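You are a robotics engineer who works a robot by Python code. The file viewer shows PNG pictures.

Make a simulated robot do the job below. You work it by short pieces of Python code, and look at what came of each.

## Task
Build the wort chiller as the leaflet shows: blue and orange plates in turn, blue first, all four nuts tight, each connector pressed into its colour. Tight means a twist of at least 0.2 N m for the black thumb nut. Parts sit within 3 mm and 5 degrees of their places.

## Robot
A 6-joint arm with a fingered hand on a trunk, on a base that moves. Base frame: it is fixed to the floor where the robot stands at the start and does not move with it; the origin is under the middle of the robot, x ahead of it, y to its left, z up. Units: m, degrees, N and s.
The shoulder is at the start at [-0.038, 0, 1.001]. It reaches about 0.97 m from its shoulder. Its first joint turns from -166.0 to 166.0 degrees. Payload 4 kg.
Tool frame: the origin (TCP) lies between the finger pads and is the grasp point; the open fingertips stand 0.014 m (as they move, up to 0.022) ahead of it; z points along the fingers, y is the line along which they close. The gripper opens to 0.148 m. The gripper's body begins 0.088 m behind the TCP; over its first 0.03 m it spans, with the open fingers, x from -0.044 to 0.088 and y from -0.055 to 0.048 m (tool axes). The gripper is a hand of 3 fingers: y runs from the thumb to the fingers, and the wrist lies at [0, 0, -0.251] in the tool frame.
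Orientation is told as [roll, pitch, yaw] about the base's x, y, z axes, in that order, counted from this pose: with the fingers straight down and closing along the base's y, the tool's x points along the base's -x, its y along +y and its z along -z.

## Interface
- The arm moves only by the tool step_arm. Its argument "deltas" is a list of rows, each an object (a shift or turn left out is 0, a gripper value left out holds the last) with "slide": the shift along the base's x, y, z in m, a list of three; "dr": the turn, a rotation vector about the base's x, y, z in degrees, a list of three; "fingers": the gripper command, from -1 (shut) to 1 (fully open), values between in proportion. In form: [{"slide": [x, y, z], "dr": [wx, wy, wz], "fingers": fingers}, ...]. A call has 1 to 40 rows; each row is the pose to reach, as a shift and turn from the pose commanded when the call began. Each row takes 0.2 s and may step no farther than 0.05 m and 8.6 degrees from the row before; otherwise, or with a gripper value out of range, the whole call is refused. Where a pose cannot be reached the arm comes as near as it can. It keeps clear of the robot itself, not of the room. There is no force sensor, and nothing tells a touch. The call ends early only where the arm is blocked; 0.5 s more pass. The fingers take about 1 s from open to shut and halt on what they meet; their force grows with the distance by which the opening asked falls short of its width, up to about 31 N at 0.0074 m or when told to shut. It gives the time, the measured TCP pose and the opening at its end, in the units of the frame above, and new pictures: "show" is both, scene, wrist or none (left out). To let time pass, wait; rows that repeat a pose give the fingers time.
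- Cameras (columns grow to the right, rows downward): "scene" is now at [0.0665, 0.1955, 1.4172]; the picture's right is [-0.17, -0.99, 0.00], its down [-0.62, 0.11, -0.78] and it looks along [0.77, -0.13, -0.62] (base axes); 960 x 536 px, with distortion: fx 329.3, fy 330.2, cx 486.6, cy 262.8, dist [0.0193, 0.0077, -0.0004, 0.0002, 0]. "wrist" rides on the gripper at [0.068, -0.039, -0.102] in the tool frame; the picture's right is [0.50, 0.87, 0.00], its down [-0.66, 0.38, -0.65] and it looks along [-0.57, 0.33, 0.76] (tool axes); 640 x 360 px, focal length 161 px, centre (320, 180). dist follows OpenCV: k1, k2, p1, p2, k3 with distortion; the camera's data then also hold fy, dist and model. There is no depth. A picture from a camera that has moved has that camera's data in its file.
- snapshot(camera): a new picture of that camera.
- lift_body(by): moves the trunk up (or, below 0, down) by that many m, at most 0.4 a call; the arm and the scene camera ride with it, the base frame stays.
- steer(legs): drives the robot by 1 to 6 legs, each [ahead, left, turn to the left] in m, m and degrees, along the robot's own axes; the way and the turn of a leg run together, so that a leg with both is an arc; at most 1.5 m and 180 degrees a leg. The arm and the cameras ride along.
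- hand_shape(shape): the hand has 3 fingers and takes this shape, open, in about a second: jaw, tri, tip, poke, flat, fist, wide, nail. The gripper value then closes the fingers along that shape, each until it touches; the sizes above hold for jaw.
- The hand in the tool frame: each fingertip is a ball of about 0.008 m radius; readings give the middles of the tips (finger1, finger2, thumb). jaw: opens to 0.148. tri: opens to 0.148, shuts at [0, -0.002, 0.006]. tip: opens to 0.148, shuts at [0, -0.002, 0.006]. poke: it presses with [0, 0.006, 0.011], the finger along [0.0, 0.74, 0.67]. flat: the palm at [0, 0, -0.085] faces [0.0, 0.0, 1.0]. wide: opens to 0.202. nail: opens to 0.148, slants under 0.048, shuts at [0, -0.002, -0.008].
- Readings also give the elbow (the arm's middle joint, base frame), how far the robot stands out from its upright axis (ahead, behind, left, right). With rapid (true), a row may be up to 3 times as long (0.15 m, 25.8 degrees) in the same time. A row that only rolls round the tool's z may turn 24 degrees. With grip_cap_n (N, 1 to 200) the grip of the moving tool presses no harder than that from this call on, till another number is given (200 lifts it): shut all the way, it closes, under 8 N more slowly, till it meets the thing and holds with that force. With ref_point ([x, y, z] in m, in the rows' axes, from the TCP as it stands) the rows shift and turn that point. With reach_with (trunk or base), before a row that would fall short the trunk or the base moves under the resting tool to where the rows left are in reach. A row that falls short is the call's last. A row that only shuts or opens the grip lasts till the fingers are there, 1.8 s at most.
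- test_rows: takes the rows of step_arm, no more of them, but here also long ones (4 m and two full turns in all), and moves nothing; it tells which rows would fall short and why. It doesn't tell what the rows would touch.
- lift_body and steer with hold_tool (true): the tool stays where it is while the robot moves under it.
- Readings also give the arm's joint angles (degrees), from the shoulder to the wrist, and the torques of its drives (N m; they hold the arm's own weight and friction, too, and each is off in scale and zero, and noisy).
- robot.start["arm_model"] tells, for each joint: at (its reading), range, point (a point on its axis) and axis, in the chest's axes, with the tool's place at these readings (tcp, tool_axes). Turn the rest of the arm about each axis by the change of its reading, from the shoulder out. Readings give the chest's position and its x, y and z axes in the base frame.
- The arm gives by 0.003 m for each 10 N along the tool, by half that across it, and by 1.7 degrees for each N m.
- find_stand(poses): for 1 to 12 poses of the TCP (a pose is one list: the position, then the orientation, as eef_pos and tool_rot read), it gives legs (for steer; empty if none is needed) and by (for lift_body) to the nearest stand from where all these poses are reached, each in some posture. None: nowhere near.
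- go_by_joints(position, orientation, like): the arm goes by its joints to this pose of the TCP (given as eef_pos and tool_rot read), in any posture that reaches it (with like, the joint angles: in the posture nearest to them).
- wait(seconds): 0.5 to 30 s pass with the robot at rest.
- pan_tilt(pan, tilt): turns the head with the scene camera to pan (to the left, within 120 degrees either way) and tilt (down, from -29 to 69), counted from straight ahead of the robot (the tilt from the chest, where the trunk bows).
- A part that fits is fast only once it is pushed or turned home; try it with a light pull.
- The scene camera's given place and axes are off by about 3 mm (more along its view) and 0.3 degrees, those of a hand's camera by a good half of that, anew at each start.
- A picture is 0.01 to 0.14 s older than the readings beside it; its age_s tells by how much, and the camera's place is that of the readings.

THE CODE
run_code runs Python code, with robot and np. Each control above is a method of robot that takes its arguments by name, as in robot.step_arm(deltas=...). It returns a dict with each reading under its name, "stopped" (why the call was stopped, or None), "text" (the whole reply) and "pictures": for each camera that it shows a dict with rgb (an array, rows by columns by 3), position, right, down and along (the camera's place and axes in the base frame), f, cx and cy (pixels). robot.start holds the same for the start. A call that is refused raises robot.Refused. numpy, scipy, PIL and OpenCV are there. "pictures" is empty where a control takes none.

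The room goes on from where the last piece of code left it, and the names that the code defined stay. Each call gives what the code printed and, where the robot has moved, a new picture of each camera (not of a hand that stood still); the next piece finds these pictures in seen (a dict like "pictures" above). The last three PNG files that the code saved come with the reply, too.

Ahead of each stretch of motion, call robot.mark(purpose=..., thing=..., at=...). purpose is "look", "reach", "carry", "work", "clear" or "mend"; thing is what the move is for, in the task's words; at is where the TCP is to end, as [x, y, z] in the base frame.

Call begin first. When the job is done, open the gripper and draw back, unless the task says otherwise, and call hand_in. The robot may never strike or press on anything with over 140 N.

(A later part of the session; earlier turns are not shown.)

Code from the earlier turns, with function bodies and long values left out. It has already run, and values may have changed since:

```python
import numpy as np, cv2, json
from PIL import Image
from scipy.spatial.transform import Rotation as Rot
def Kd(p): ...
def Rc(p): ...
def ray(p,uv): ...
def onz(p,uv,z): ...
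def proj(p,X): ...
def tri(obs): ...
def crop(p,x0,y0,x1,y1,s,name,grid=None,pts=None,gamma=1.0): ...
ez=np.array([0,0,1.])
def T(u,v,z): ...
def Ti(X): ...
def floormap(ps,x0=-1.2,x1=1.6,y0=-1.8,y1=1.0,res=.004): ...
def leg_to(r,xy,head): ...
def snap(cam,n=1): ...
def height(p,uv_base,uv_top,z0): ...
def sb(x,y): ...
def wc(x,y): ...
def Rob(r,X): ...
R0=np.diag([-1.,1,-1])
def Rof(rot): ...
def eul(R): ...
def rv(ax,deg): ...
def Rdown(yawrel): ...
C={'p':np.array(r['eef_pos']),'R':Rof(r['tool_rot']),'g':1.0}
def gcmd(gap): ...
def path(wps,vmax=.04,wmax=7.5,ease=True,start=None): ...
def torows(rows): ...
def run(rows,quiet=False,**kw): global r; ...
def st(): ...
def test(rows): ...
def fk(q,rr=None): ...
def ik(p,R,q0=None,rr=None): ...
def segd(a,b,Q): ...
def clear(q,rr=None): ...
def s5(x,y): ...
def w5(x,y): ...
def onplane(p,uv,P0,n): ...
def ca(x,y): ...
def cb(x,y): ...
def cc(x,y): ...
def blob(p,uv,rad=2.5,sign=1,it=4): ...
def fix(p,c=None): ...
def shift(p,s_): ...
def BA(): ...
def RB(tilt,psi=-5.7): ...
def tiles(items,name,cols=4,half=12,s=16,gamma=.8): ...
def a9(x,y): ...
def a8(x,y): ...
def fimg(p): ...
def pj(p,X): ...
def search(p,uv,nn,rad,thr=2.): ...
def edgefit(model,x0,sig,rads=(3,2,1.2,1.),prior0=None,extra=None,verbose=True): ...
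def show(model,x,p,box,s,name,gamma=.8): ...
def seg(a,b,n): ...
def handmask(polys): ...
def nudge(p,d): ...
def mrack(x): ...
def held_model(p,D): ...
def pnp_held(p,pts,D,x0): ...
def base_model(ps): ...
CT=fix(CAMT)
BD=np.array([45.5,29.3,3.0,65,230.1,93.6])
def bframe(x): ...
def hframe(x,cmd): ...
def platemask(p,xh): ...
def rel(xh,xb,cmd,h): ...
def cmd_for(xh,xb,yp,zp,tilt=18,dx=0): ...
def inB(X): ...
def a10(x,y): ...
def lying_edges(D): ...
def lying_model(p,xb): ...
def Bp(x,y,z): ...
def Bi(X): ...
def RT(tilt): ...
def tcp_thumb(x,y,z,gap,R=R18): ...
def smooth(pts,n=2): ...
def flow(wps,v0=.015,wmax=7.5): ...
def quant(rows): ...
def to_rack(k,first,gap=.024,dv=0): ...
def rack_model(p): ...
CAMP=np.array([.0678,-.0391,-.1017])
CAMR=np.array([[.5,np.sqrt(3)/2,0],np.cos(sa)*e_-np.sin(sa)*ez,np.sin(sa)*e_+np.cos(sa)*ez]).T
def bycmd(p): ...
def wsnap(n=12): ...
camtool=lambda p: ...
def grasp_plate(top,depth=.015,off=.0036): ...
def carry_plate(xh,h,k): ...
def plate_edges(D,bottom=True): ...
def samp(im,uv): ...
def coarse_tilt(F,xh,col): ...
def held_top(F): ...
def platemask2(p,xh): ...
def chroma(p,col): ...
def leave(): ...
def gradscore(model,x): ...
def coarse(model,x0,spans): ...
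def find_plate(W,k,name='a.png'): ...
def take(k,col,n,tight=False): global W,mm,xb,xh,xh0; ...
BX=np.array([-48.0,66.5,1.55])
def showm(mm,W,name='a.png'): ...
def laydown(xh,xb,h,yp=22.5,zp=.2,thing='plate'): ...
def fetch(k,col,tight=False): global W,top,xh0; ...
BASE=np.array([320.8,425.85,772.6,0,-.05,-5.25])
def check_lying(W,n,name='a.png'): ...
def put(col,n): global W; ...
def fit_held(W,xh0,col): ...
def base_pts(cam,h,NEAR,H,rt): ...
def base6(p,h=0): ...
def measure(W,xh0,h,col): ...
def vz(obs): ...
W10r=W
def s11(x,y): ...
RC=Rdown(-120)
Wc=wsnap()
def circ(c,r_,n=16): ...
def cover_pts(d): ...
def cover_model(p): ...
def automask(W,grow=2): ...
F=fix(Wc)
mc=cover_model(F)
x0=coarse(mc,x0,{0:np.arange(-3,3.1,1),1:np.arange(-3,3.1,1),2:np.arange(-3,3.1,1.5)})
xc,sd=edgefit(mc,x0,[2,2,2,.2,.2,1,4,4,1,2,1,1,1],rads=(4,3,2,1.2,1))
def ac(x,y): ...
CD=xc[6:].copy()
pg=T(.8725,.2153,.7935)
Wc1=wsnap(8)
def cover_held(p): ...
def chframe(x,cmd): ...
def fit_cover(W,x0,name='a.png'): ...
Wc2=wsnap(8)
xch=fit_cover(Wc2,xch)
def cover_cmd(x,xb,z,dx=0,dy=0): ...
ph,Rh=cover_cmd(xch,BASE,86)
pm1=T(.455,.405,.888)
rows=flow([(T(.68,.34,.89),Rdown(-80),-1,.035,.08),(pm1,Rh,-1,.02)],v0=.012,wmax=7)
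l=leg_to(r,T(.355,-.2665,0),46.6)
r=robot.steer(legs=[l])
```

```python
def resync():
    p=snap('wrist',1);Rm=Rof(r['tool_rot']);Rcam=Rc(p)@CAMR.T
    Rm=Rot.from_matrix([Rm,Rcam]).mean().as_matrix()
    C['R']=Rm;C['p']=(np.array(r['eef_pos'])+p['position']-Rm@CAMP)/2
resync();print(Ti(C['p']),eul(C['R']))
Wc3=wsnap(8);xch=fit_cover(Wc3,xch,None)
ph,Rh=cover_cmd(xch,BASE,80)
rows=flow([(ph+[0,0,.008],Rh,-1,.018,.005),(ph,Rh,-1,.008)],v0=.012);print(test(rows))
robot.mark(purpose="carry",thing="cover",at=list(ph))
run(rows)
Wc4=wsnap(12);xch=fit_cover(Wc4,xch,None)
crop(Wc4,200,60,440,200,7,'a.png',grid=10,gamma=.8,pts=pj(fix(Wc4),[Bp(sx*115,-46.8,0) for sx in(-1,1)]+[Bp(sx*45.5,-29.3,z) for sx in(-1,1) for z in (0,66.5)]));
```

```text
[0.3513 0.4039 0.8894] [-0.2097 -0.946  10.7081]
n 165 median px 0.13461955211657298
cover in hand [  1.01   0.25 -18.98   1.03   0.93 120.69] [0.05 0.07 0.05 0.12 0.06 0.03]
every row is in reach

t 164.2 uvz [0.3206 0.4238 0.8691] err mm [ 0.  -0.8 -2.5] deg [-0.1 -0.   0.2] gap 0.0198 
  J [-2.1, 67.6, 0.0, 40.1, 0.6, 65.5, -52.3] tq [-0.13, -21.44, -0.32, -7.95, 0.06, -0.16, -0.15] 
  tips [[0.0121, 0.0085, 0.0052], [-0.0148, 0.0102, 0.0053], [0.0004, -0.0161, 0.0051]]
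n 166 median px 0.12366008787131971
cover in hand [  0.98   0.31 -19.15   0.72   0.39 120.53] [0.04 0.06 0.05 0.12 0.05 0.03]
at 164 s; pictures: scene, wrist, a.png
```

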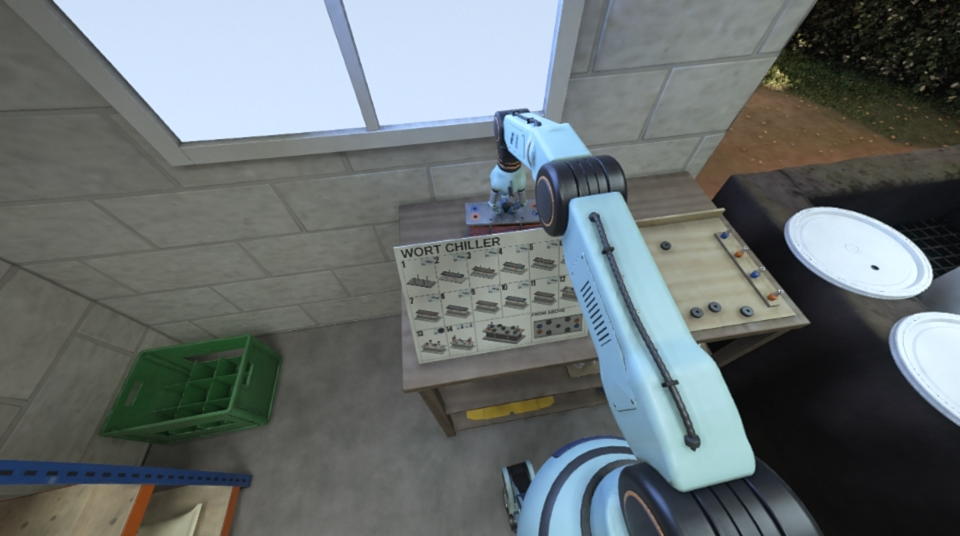

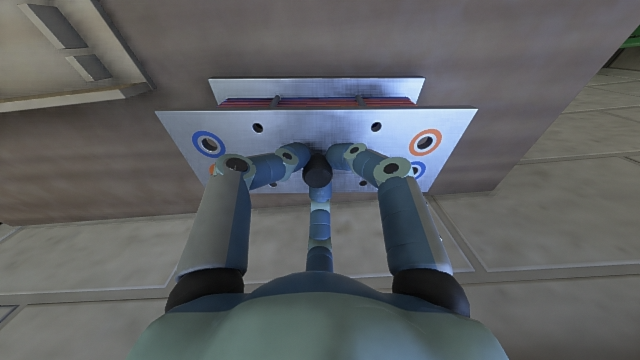

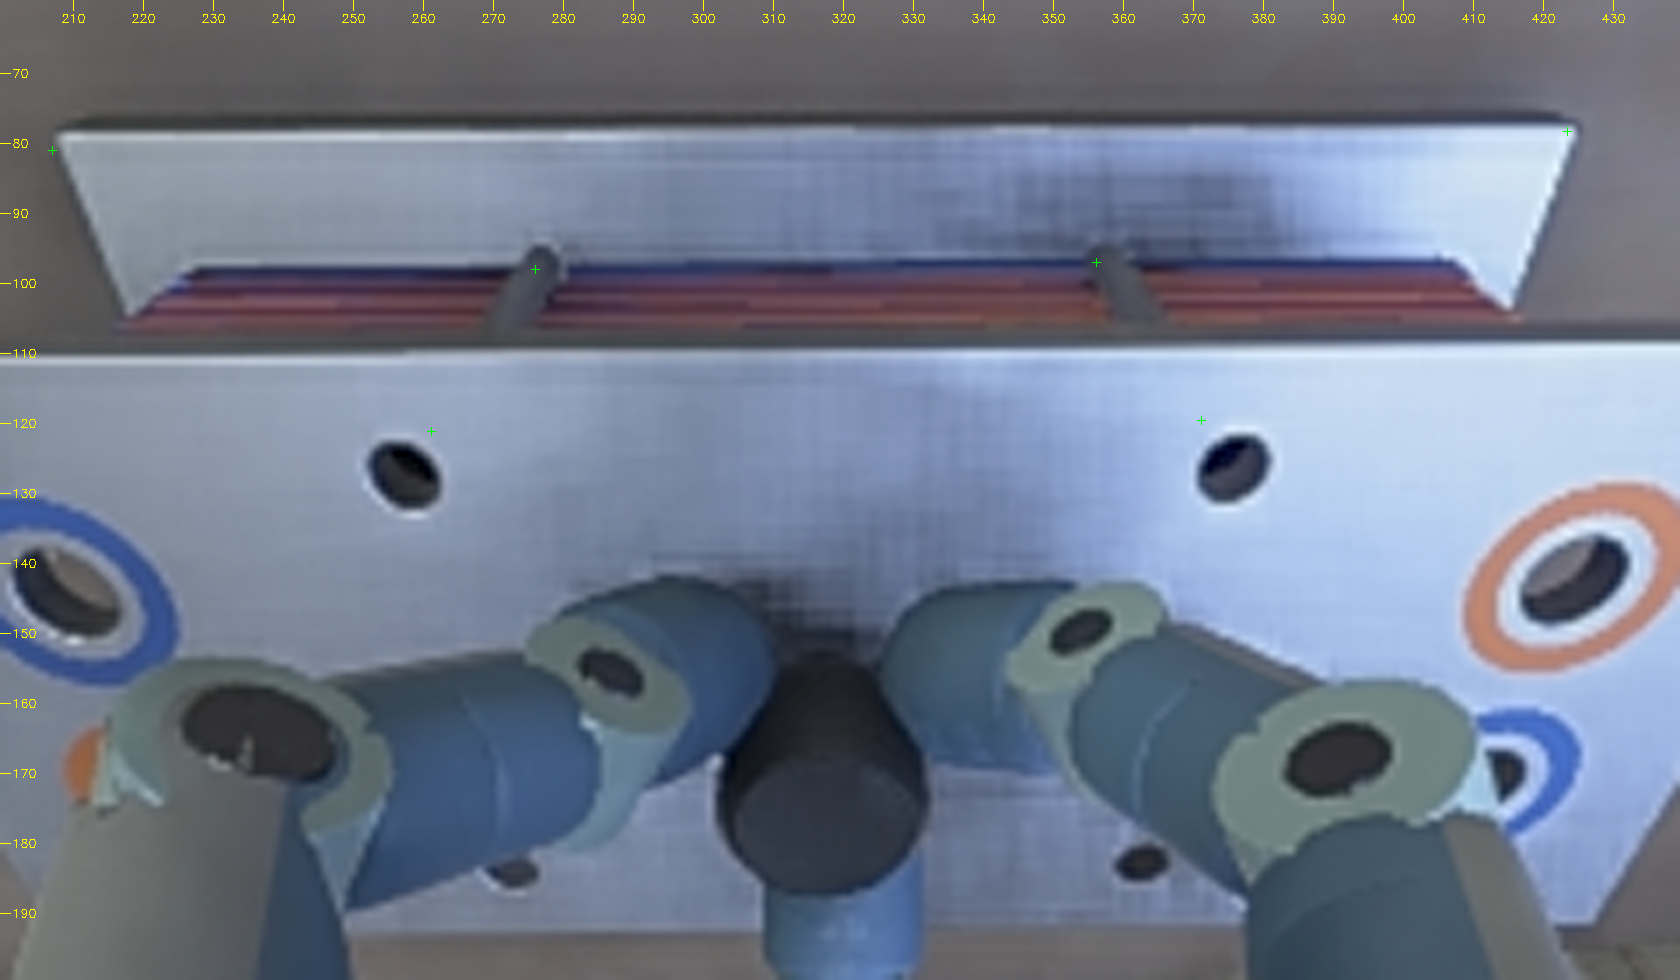

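```python
def base_low(p,zmax=20,ymax=-20):
    a,b,rr,_,BL,BW=BD;cam=Bi(p['position']);E=[]
    for sx in(-1,1):
        o=np.array([sx*a,-b,0]);d=cam-o;d[2]=0;dist=np.linalg.norm(d);d/=dist;n=np.array([-d[1],d[0],0]);k=rr/dist
        for sg in(-1,1):
            w=rr*(k*d+sg*n*np.sqrt(1-k*k));E.append(seg(o+w+[0,0,2],o+w+[0,0,zmax],10))
        an=np.radians(np.arange(-60,61,15));cs,sn=np.cos(an)[:,None],np.sin(an)[:,None];E.append((o+rr*(cs*d+sn*n),-sn*d+cs*n))
        E.append(seg((sx*BL/2,-BW/2+2,0),(sx*BL/2,ymax,0),12))
    E.append(seg((-BL/2+2,BX[0],0),(BL/2-2,BX[0],0),20))
    P=np.vstack([e[0] for e in E])*1e-3;Tn=np.vstack([e[1] for e in E])
    def m(x):
        c,R=bframe(x);return [(p,c+P@R.T,Tn@R.T,1)]
    return m
F=fix(Wc4);mb=base_low(F)
x0=coarse(mb,BASE,{0:np.arange(-3,3.1,.5),1:np.arange(-3,3.1,.5),2:np.arange(-3,3.1,1),5:np.arange(-1,1.1,.25)})
xb,sd=edgefit(mb,x0,[2,2,2,.15,.15,.5],rads=(1.5,1.2,1),prior0=BASE);print((xb-BASE).round(2),sd.round(2),camtool(Wc4))
c_,R_=chframe(xch,Wc4['cmd']);cb_,Rb=bframe(xb)
for sx in(-1,1):
    for sy in(-1,1):
        h_=Rb.T@(c_+R_@np.array([sx*45.5,sy*29.3,-8])*1e-3-cb_)*1e3;print((h_-[np.sign(h_[0])*45.5,np.sign(h_[1])*29.3,66.5]).round(2))
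show(lambda x:mb(xb)+cover_held(F)(xch),None,Wc4,(200,65,440,150),7,'a.png');
```

```text
n 106 median px 0.12217201662224375
[-1.08 -0.26  0.01  0.03 -0.03 -0.36] [0.06 0.05 0.15 0.14 0.08 0.05] [0.8 0.4 0.5]
[0.83 0.6  5.01]
[1.03 0.6  4.73]
[0.84 0.28 5.92]
[1.04 0.29 5.63]
at 164 s; pictures: a.png
```

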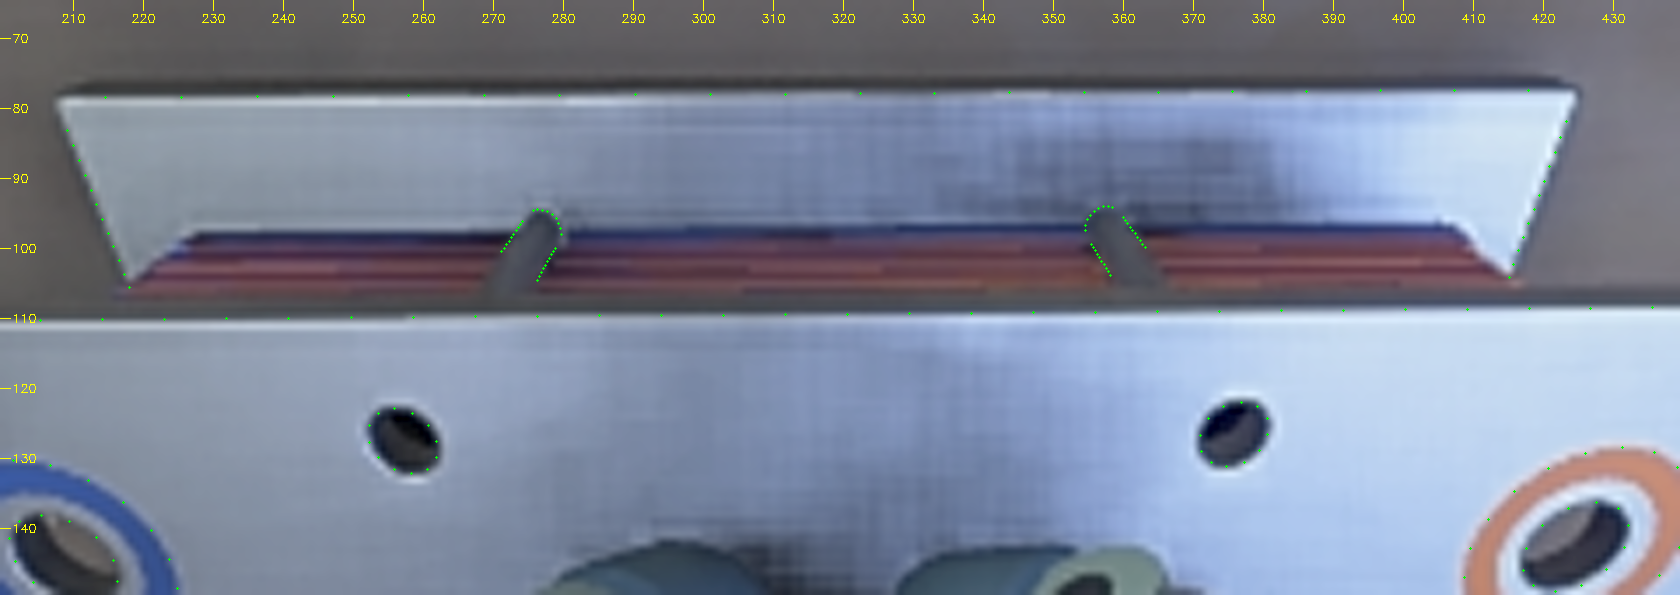

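```python
xb_=BASE+.85*(xb-BASE)
pa,Rh=cover_cmd(xch,xb_,77.5);pb,_=cover_cmd(xch,xb_,68);pc,_=cover_cmd(xch,xb_,52.5)
rows=path([(pa,Rh,-1,.004),(pb,Rh,-1,.0032),(pc,Rh,-1,.0045)],ease=False);print(len(rows),test(rows))
robot.mark(purpose="carry",thing="cover",at=list(pc))
run(rows)
Wc5=wsnap(12);xch2=fit_cover(Wc5,xch,None)
F=fix(Wc5);mb=base_low(F,12)
x0=coarse(mb,xb,{0:np.arange(-2,2.1,.5),1:np.arange(-2,2.1,.5),2:np.arange(-4,4.1,1)})
xb2,sd=edgefit(mb,x0,[2,2,2,.15,.15,.5],rads=(1.5,1.2,1),prior0=BASE);print((xb2-BASE).round(2))
c_,R_=chframe(xch2,Wc5['cmd']);cb_,Rb=bframe(xb2)
print([(Rb.T@(c_+R_@np.array([sx*45.5,sy*29.3,0])*1e-3-cb_)*1e3).round(1) for sx in(-1,1) for sy in(-1,1)])
crop(Wc5,190,70,450,210,6.5,'a.png',grid=10,gamma=.8);
```

```text
8 every row is in reach

t 166.3 uvz [0.321  0.4237 0.8449] err mm [ 1.4 -0.7  0.7] deg [0.3 0.1 0.4] gap 0.0193 
  J [-2.3, 70.8, 0.0, 37.9, 0.1, 64.6, -51.8] tq [-0.28, -20.37, -0.36, -7.99, -0.09, -0.14, -0.09] 
  tips [[0.0119, 0.0075, 0.0063], [-0.0148, 0.0102, 0.0053], [0.0004, -0.0161, 0.0051]]
n 165 median px 0.11813597231185693
cover in hand [  0.95   0.28 -19.14   1.11   0.44 120.27] [0.05 0.07 0.05 0.12 0.06 0.04]
n 93 median px 0.1368501901907953
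[-1.33 -1.38 -0.77  0.01 -0.06 -0.52]
[array([45.9, 30.4, 53.1]), array([ 45.8, -28.2,  53.5]), array([-45.1,  30.5,  53.1]), array([-45.2, -28.1,  53.5])]
at 166 s; pictures: scene, wrist, a.png
```

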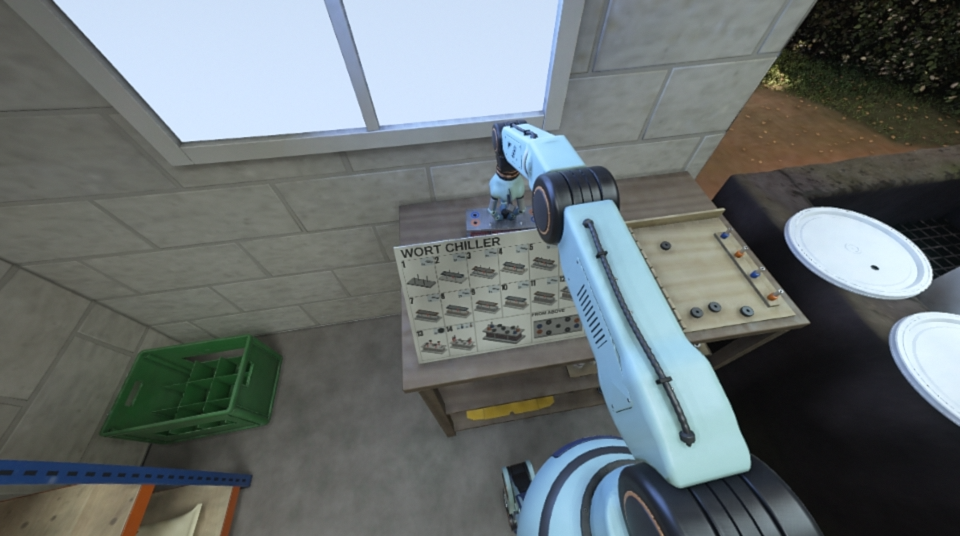

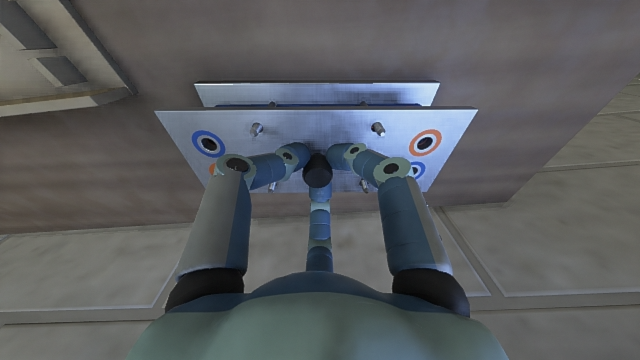

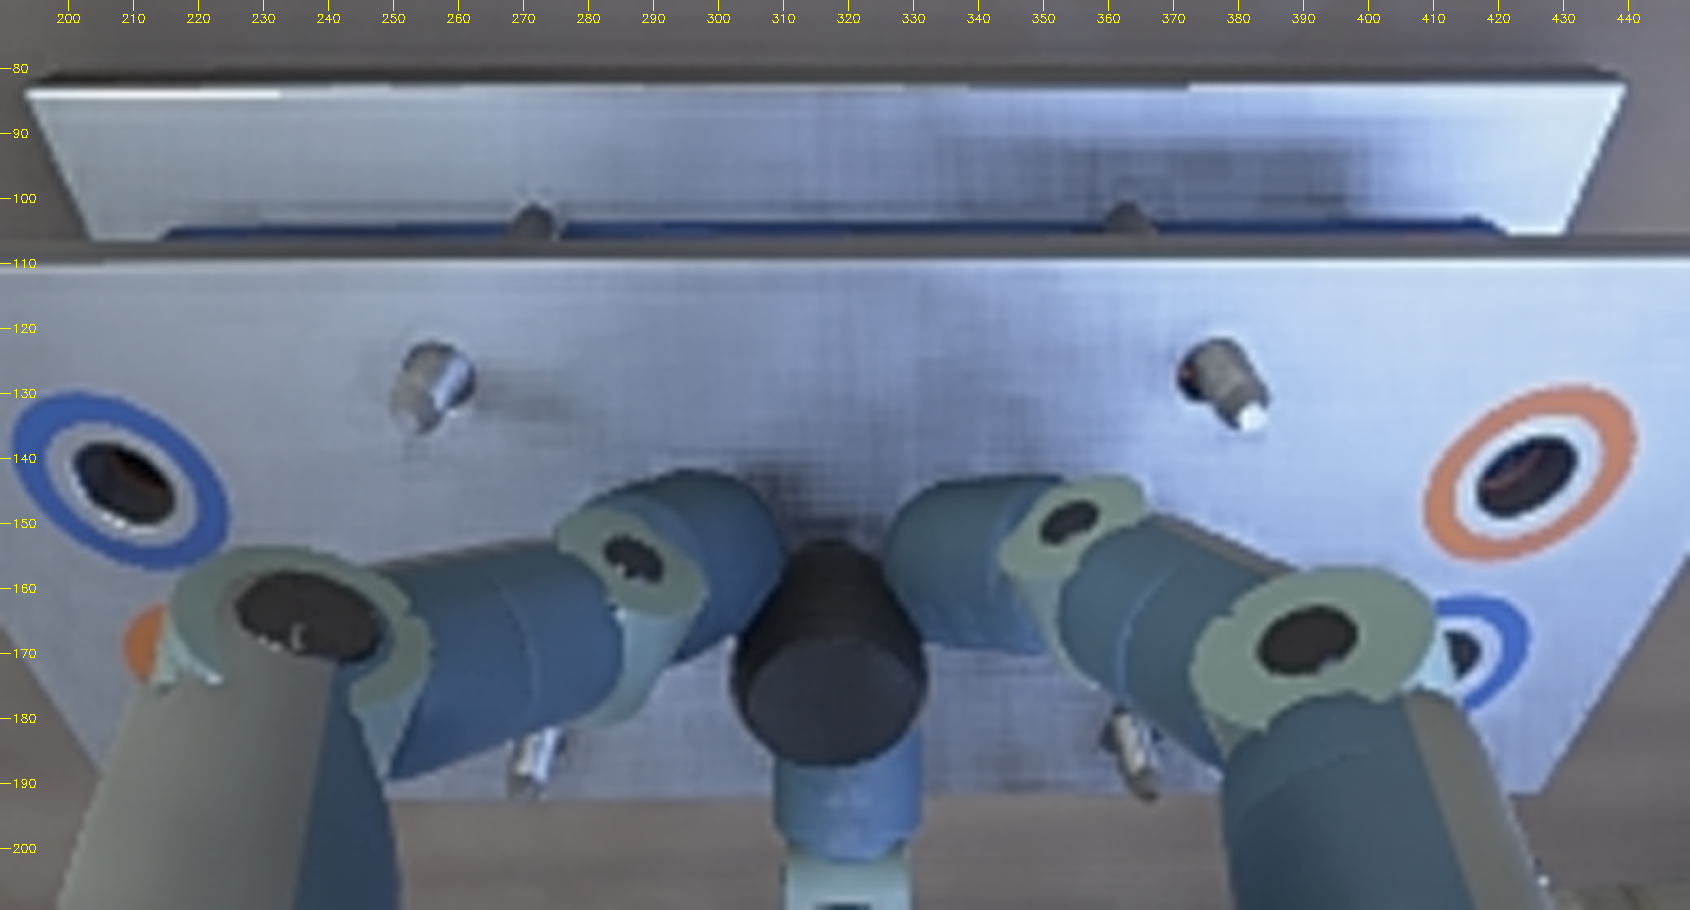

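```python
S20=snap('scene',12);W20=wsnap(12)
Image.fromarray(S20['rgb']).save('s20.png')
crop(W20,0,0,640,360,2.5,'w20.png',grid=50)
print(CD,CT,CAMP,CAMR)
```

```text
[231.413   84.7993   3.6605  88.9749  15.1494   5.791   12.3493] {'position': array([ 0.0686, -0.0379, -0.1015]), 'right': array([ 0.5036,  0.8639, -0.001 ]), 'down': array([-0.6558,  0.3816, -0.6514]), 'along': array([-0.5624,  0.3287,  0.7588]), 'f': 161.4, 'cx': 319.5, 'cy': 179.5, 'fixed': True} [ 0.0678 -0.0391 -0.1017] [[ 0.5    -0.6551 -0.5665]
 [ 0.866   0.3782  0.327 ]
 [ 0.     -0.6541  0.7564]]
at 166 s; pictures: s20.png, w20.png
```

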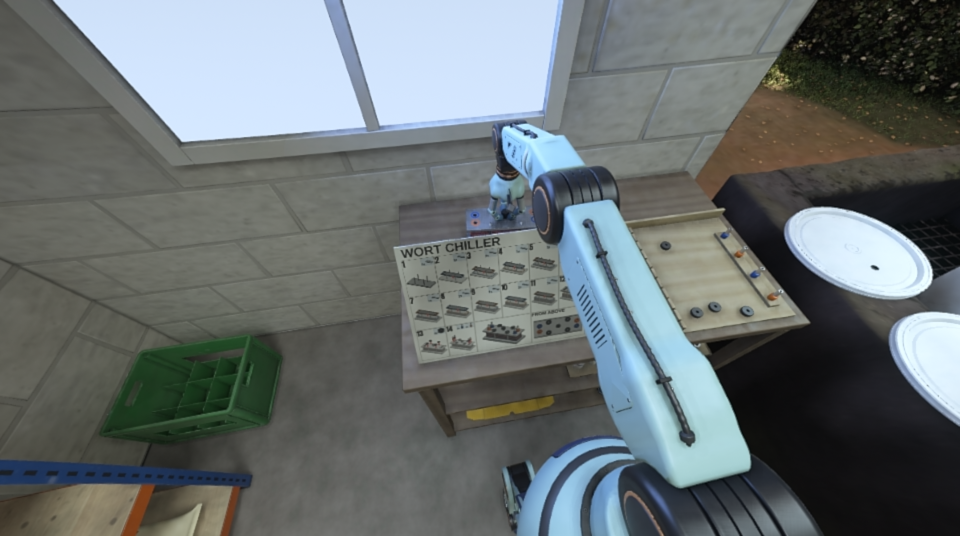

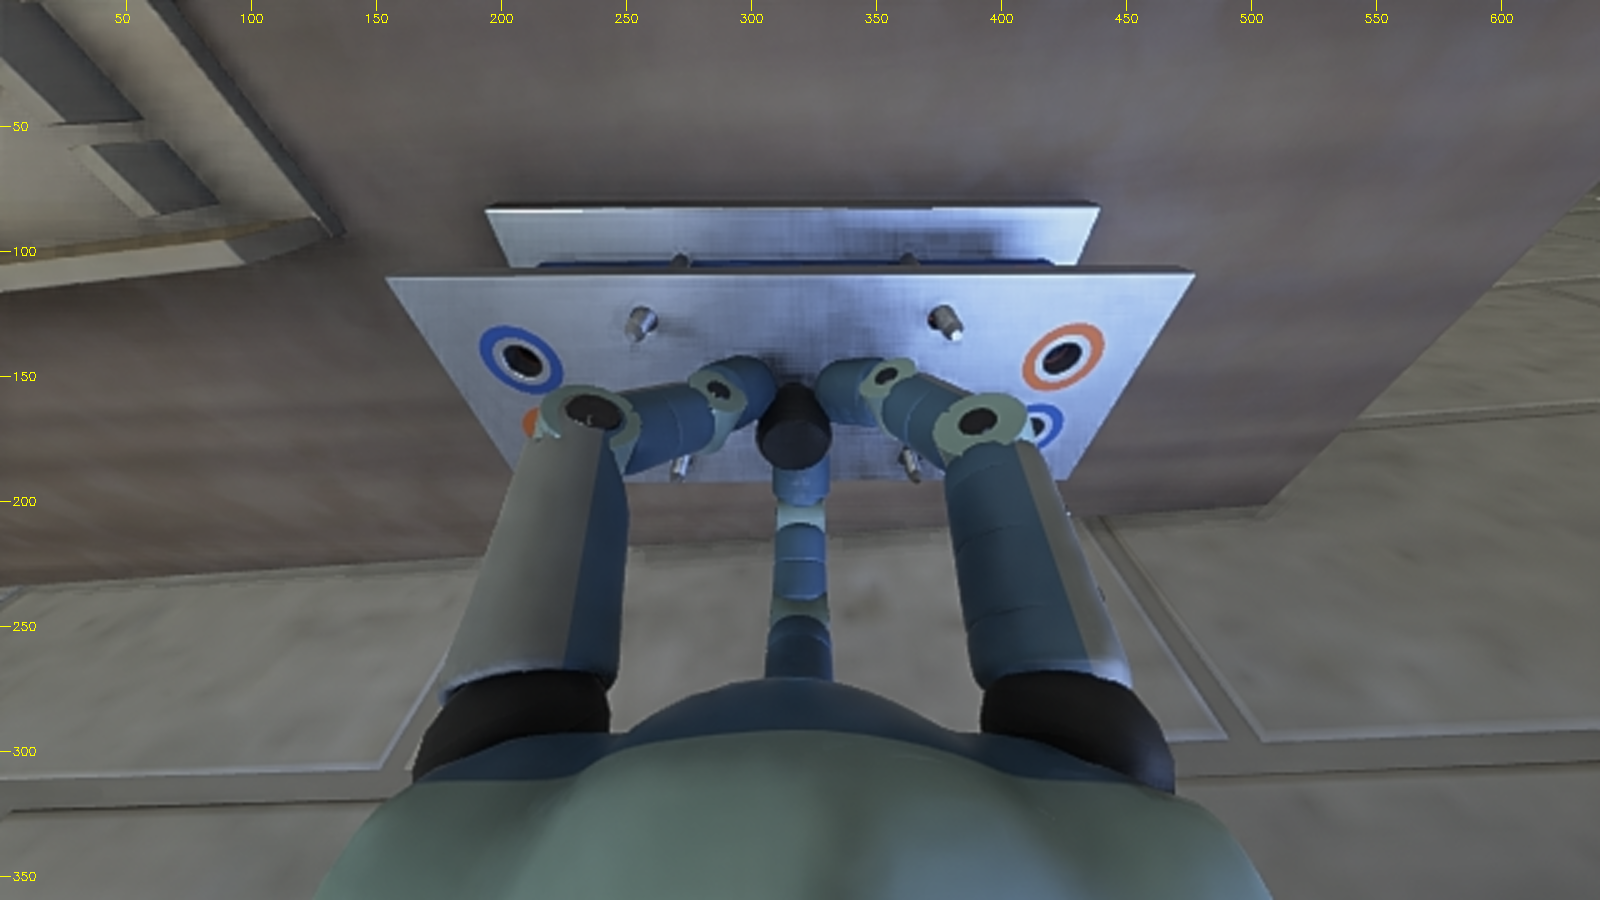

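```python
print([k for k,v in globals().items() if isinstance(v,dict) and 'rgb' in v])
NUT0={'A':T(.876,.0445,.778),'B':T(.804,.0696,.778),'C':T(.7495,.062,.778),'D':T(.776,.280,.778)}
res=[]
for k,v in list(globals().items()):
    if isinstance(v,dict) and 'rgb' in v and 'position' in v and 'dist' not in v:
        for n,X in NUT0.items():
            d=(X-np.array(v['position']));z=d@np.array(v['along'])
            if z>0:
                uv=pj(v,X)[0]
                if 10<uv[0]<630 and 10<uv[1]<265: res.append((round(z,3),k,n,uv.round()))
for x in sorted(res,key=lambda x:x[0])[:25]: print(x)
crop(W20,230,100,410,220,10,'k.png',grid=10,gamma=.7)
```

```text
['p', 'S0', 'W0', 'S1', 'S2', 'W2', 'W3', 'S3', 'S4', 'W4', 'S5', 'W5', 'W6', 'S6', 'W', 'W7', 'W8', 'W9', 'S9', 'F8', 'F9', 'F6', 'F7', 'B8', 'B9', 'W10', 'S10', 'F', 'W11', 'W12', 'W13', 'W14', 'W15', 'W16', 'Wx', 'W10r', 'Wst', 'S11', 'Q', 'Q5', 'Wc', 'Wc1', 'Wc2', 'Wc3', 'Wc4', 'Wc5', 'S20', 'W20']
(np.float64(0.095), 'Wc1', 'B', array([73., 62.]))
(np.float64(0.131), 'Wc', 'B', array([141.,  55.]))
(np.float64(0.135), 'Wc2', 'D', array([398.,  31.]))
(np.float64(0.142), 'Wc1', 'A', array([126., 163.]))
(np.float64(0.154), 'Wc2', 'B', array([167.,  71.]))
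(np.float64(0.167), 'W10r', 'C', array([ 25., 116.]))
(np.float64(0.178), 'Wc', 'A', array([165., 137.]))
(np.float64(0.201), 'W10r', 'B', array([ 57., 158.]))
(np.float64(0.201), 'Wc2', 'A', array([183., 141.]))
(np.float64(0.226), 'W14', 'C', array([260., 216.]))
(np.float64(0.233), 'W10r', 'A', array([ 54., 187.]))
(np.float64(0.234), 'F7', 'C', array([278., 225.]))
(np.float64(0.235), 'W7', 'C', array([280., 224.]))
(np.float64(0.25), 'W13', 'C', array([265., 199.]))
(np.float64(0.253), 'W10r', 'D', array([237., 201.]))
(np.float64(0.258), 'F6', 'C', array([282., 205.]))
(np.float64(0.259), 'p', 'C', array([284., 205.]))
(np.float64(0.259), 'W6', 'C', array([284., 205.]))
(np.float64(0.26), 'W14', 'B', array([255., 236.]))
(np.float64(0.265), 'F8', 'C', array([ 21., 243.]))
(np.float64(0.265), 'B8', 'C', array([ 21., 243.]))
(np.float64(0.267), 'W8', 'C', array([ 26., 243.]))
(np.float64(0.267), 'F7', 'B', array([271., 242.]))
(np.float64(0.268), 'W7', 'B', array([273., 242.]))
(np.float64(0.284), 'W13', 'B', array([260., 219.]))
at 166 s; pictures: k.png
```

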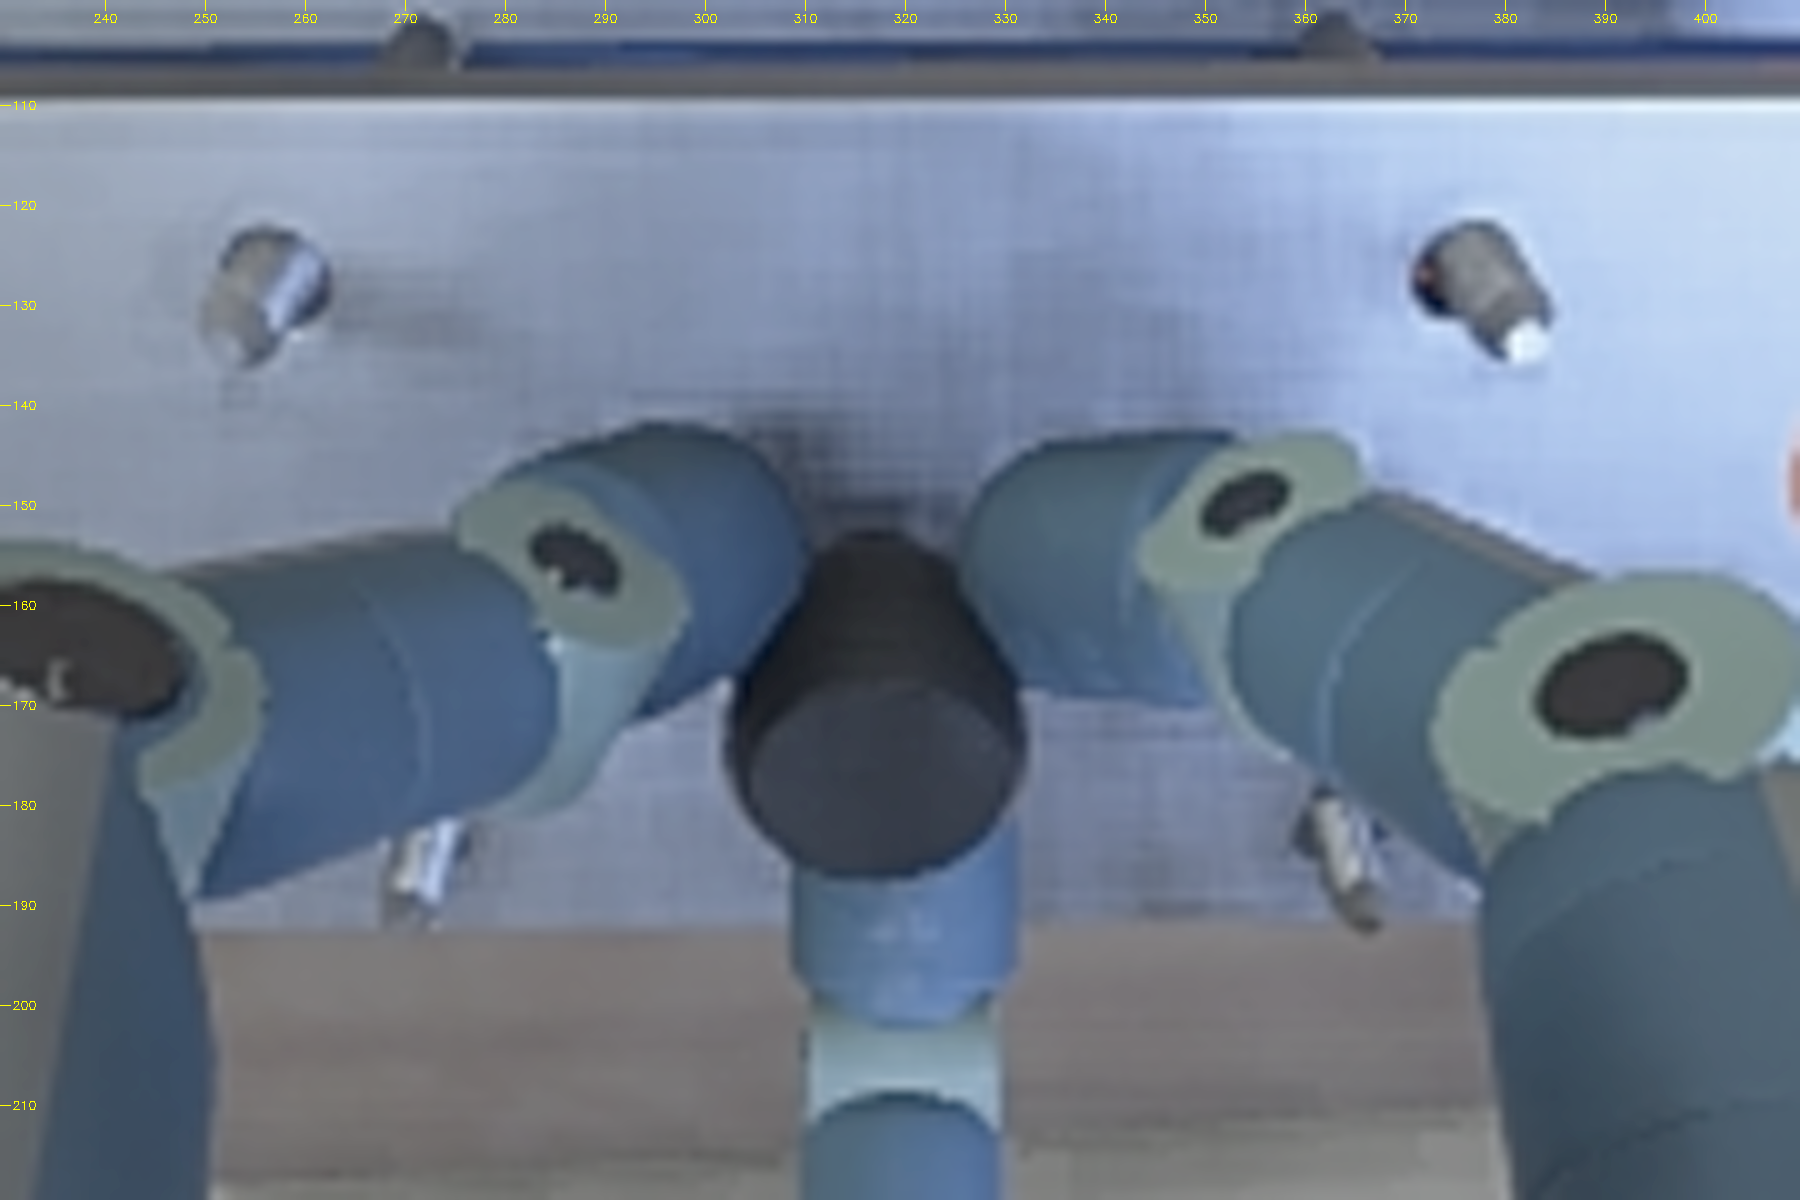

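```python
x0=np.array(BASE,float);x0[2]+=53.3
W20['mask']=automask(W20,2)
xc,sd=edgefit(cover_model(W20),coarse(cover_model(W20),x0,{0:np.arange(-4,4.1,1),1:np.arange(-4,4.1,1)}),[5,5,5,2,2,2]);print(xc.round(2),sd.round(2))
c,Rk=bframe(xc)
for h in [20,25,28,30,32]:
    P,_=circ(c+Rk@[0,0,h*1e-3],.010,32);q=pj(W20,P);print(h,q.min(0).round(1),q.max(0).round(1))
a=crop(Wc1,30,20,130,100,9,None,grid=10,gamma=.6);b=crop(Wc2,350,0,450,80,9,None,grid=10,gamma=.6)
c_=crop(Wc1,80,120,180,200,9,None,grid=10,gamma=.6);d=crop(W10r,0,100,100,180,9,None,grid=10,gamma=.6)
Image.fromarray(np.vstack([np.hstack([a,b]),np.hstack([c_,d])])).save('n.png')
crop(S20,410,310,600,365,9,'l.png')
```

```text
n 160 median px 0.12581851584068438
[322.18 425.61 825.53  -0.35  -0.15  -6.06] [0.08 0.04 0.05 0.12 0.06 0.04]
20 [304.3 163.1] [329.5 182.6]
25 [303.9 167.2] [329.9 186.8]
28 [303.6 169.7] [330.1 189.5]
30 [303.5 171.5] [330.2 191.3]
32 [303.3 173.3] [330.4 193.1]
at 166 s; pictures: n.png, l.png
```

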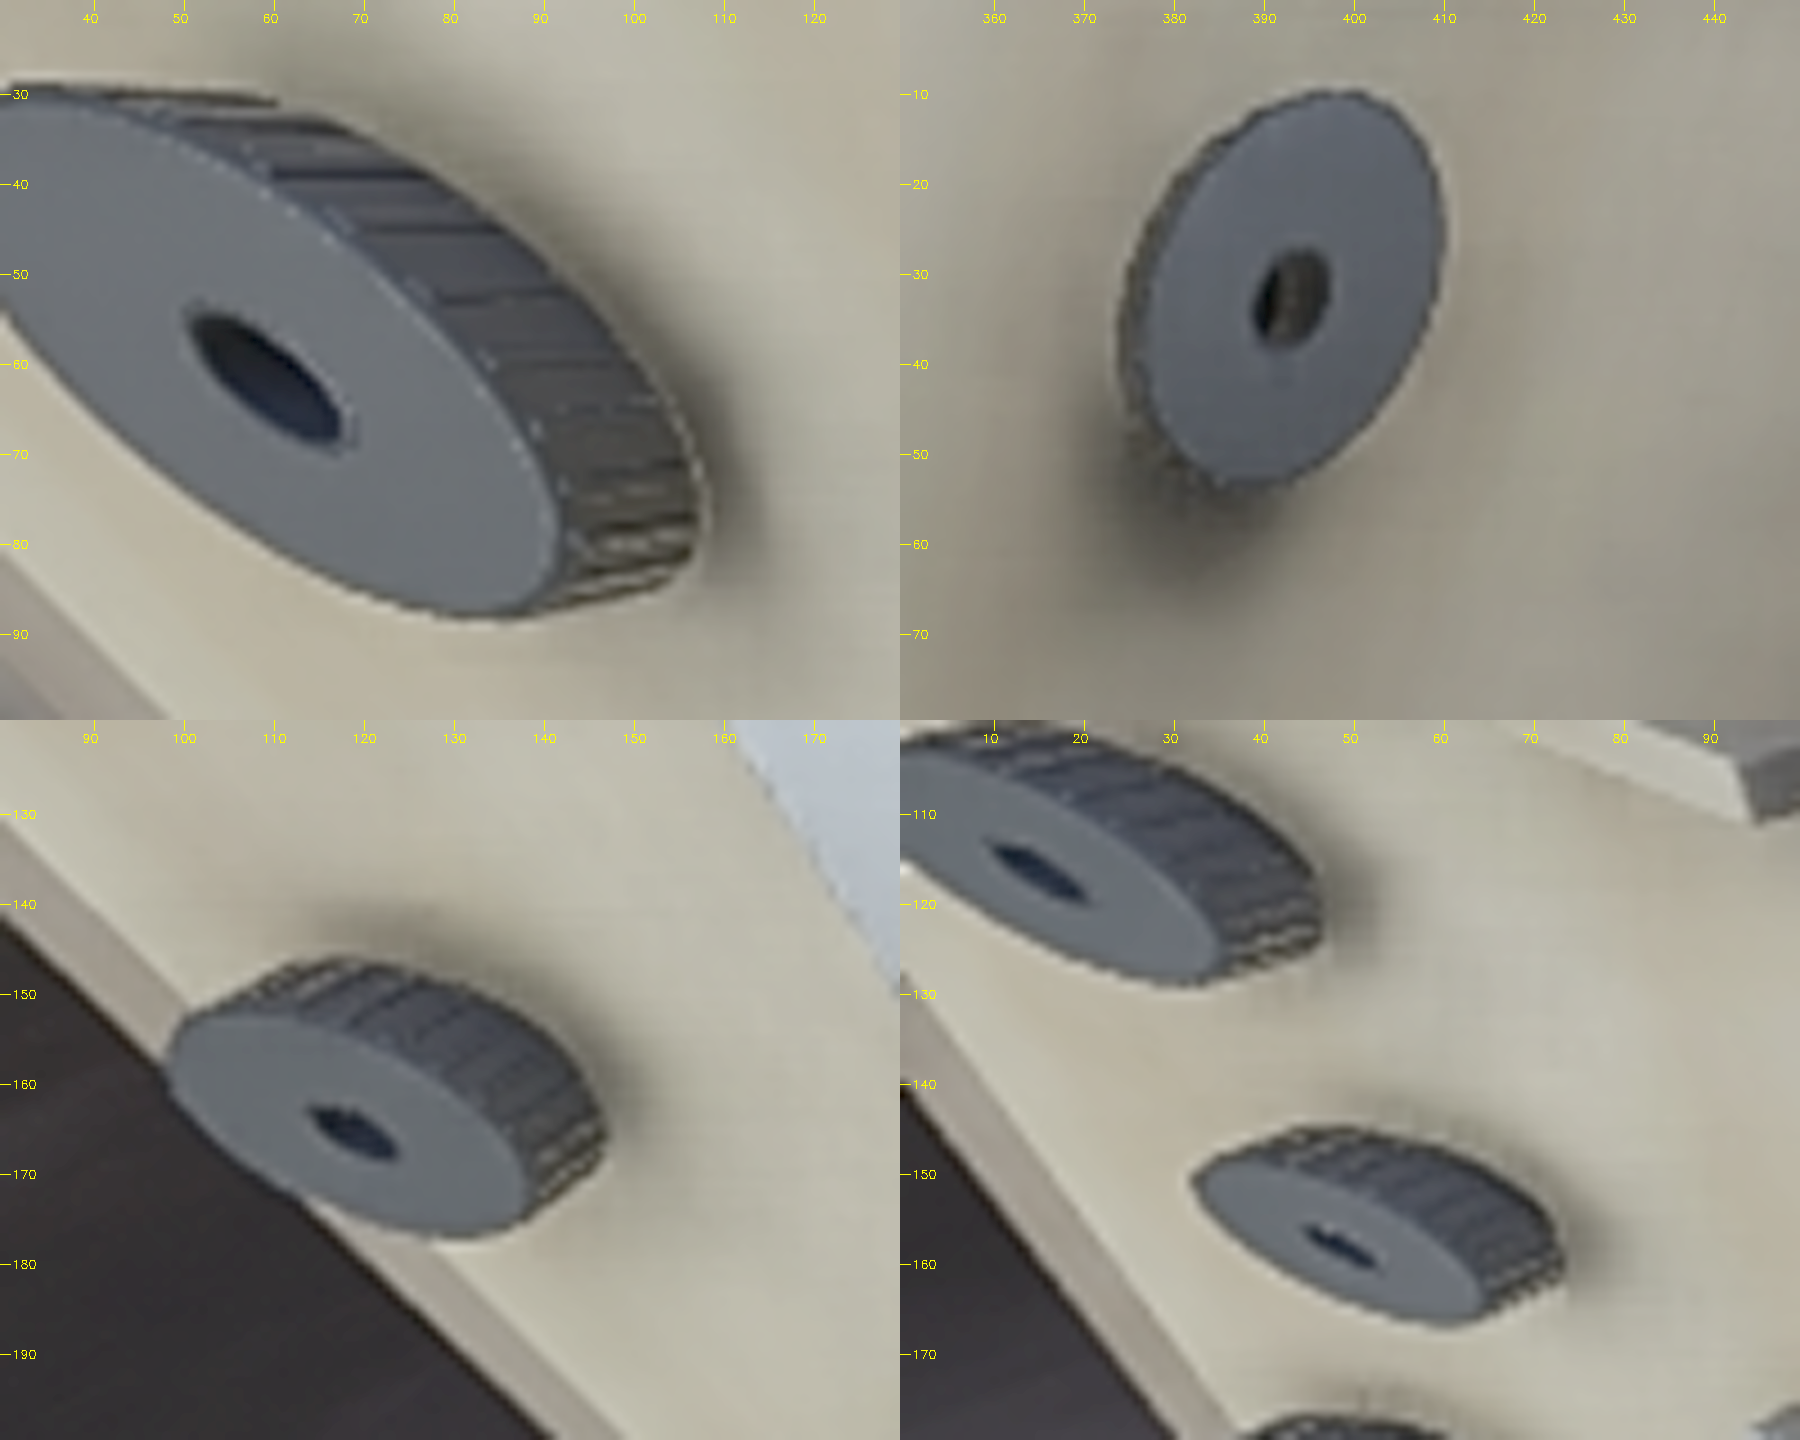

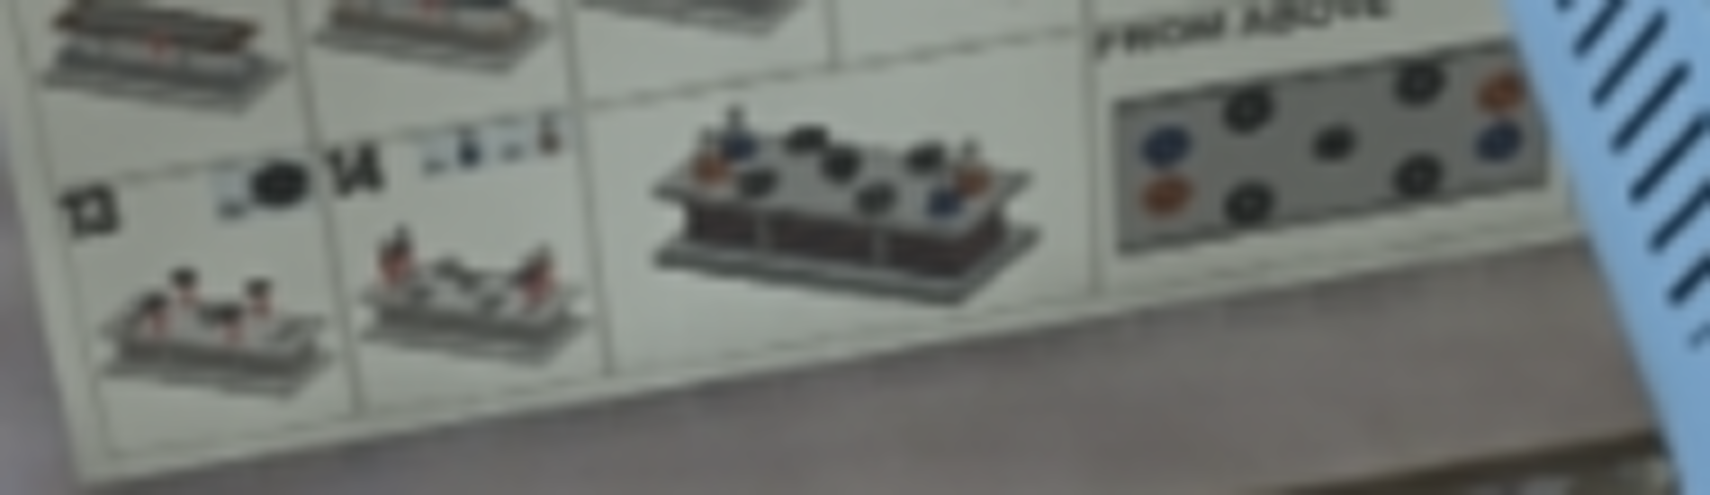

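```python
def nut_model(W,parts=('top','hole','bot'),n=40,dims=None):
    # x: u,v,ztop (mm), R, H, rh
    def m(x):
        R_,H_,rh=(x[3:6] if dims is None else dims);c=T(*(np.array(x[:3])*1e-3));out=[]
        if 'top' in parts: P,Tn=circ(c,(R_-.5)*1e-3,n);v=W['position']-c;k=((P-c)[:,:2]@v[:2]<0);out.append((W,P[k0(W,x)[0]],Tn[k0(W,x)[0]],1))
        if 'hole' in parts: P,Tn=circ(c,rh*1e-3,16);out.append((W,P,Tn,1))
        if 'bot' in parts: P,Tn=circ(c-[0,0,(H_-.5)*1e-3],R_*1e-3,n);out.append((W,P[k0(W,x)[1]],Tn[k0(W,x)[1]],1))
        return out
    cache={}
    def k0(W,x):
        if not cache:
            c=T(*(np.array(x[:3])*1e-3));P,_=circ(c,1,n);v=(W['position']-c)[:2];v=v/np.linalg.norm(v);d=(P-c)[:,:2]@v
            cache['k']=(d<.1,d>.4)
        return cache['k']
    return m
ims=[]
for nm,W_,k,uv in [('Wc1',Wc1,'B',(59,61.5)),('Wc1',Wc1,'A',(118.7,165.3)),('Wc2',Wc2,'D',(393,32.7)),('W10r',W10r,'C',(15,116.5)),('W10r',W10r,'B',(48.5,158))]:
    W_=dict(W_);W_.pop('mask',None)
    X=Ti(onz(W_,uv,.778))*1e3
    m=nut_model(W_);x,sd=edgefit(m,np.r_[X,16.5,12,4],[3,3,.01,2,2,2],rads=(4,3,2,1.2,1),verbose=False);print(nm,k,X.round(1),x.round(2),sd.round(2))
    u0,v0=int(max(0,uv[0]-50)),int(max(0,uv[1]-35));ims.append(show(m,x,W_,(u0,v0,u0+100,v0+70),6,None,gamma=.6))
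ims.append(ims[0]*0)
Image.fromarray(np.vstack([np.hstack(ims[:3]),np.hstack(ims[3:])])).save('n.png')
for k in ['Wc','Wc1','Wc2','W10r']: print(k,Ti(globals()[k]['position']),camtool(globals()[k]))
```

```text
Wc1 B [803.6  62.1 778. ] [803.73  62.17 778.    14.37  14.65   3.34] [0.04 0.06 0.01 0.05 0.14 0.04]
Wc1 A [878.3  36.2 778. ] [878.45  36.21 778.    14.39  10.23   3.17] [0.08 0.12 0.01 0.09 0.19 0.09]
Wc2 D [776.8 276.4 778. ] [776.92 276.55 778.    14.05   8.87   3.46] [0.05 0.07 0.01 0.07 0.67 0.06]
W10r C [755.   53.1 778. ] [754.99  53.25 778.    14.33   9.71   3.17] [0.13 0.11 0.01 0.16 0.2  0.08]
W10r B [809.8  60.2 778. ] [810.06  60.27 778.    14.12  11.69   3.06] [0.15 0.12 0.01 0.11 0.19 0.11]
Wc [0.7952 0.2152 0.9437] [-0.2 -0.8 -1.2]
Wc1 [0.7942 0.2153 0.8952] [-2.4  1.1  0.1]
Wc2 [0.7817 0.215  0.9617] [-0.9  0.5  0.6]
W10r [0.5452 0.2973 0.9477] [ 0.4 -0.2  0.2]
at 166 s; pictures: n.png
```

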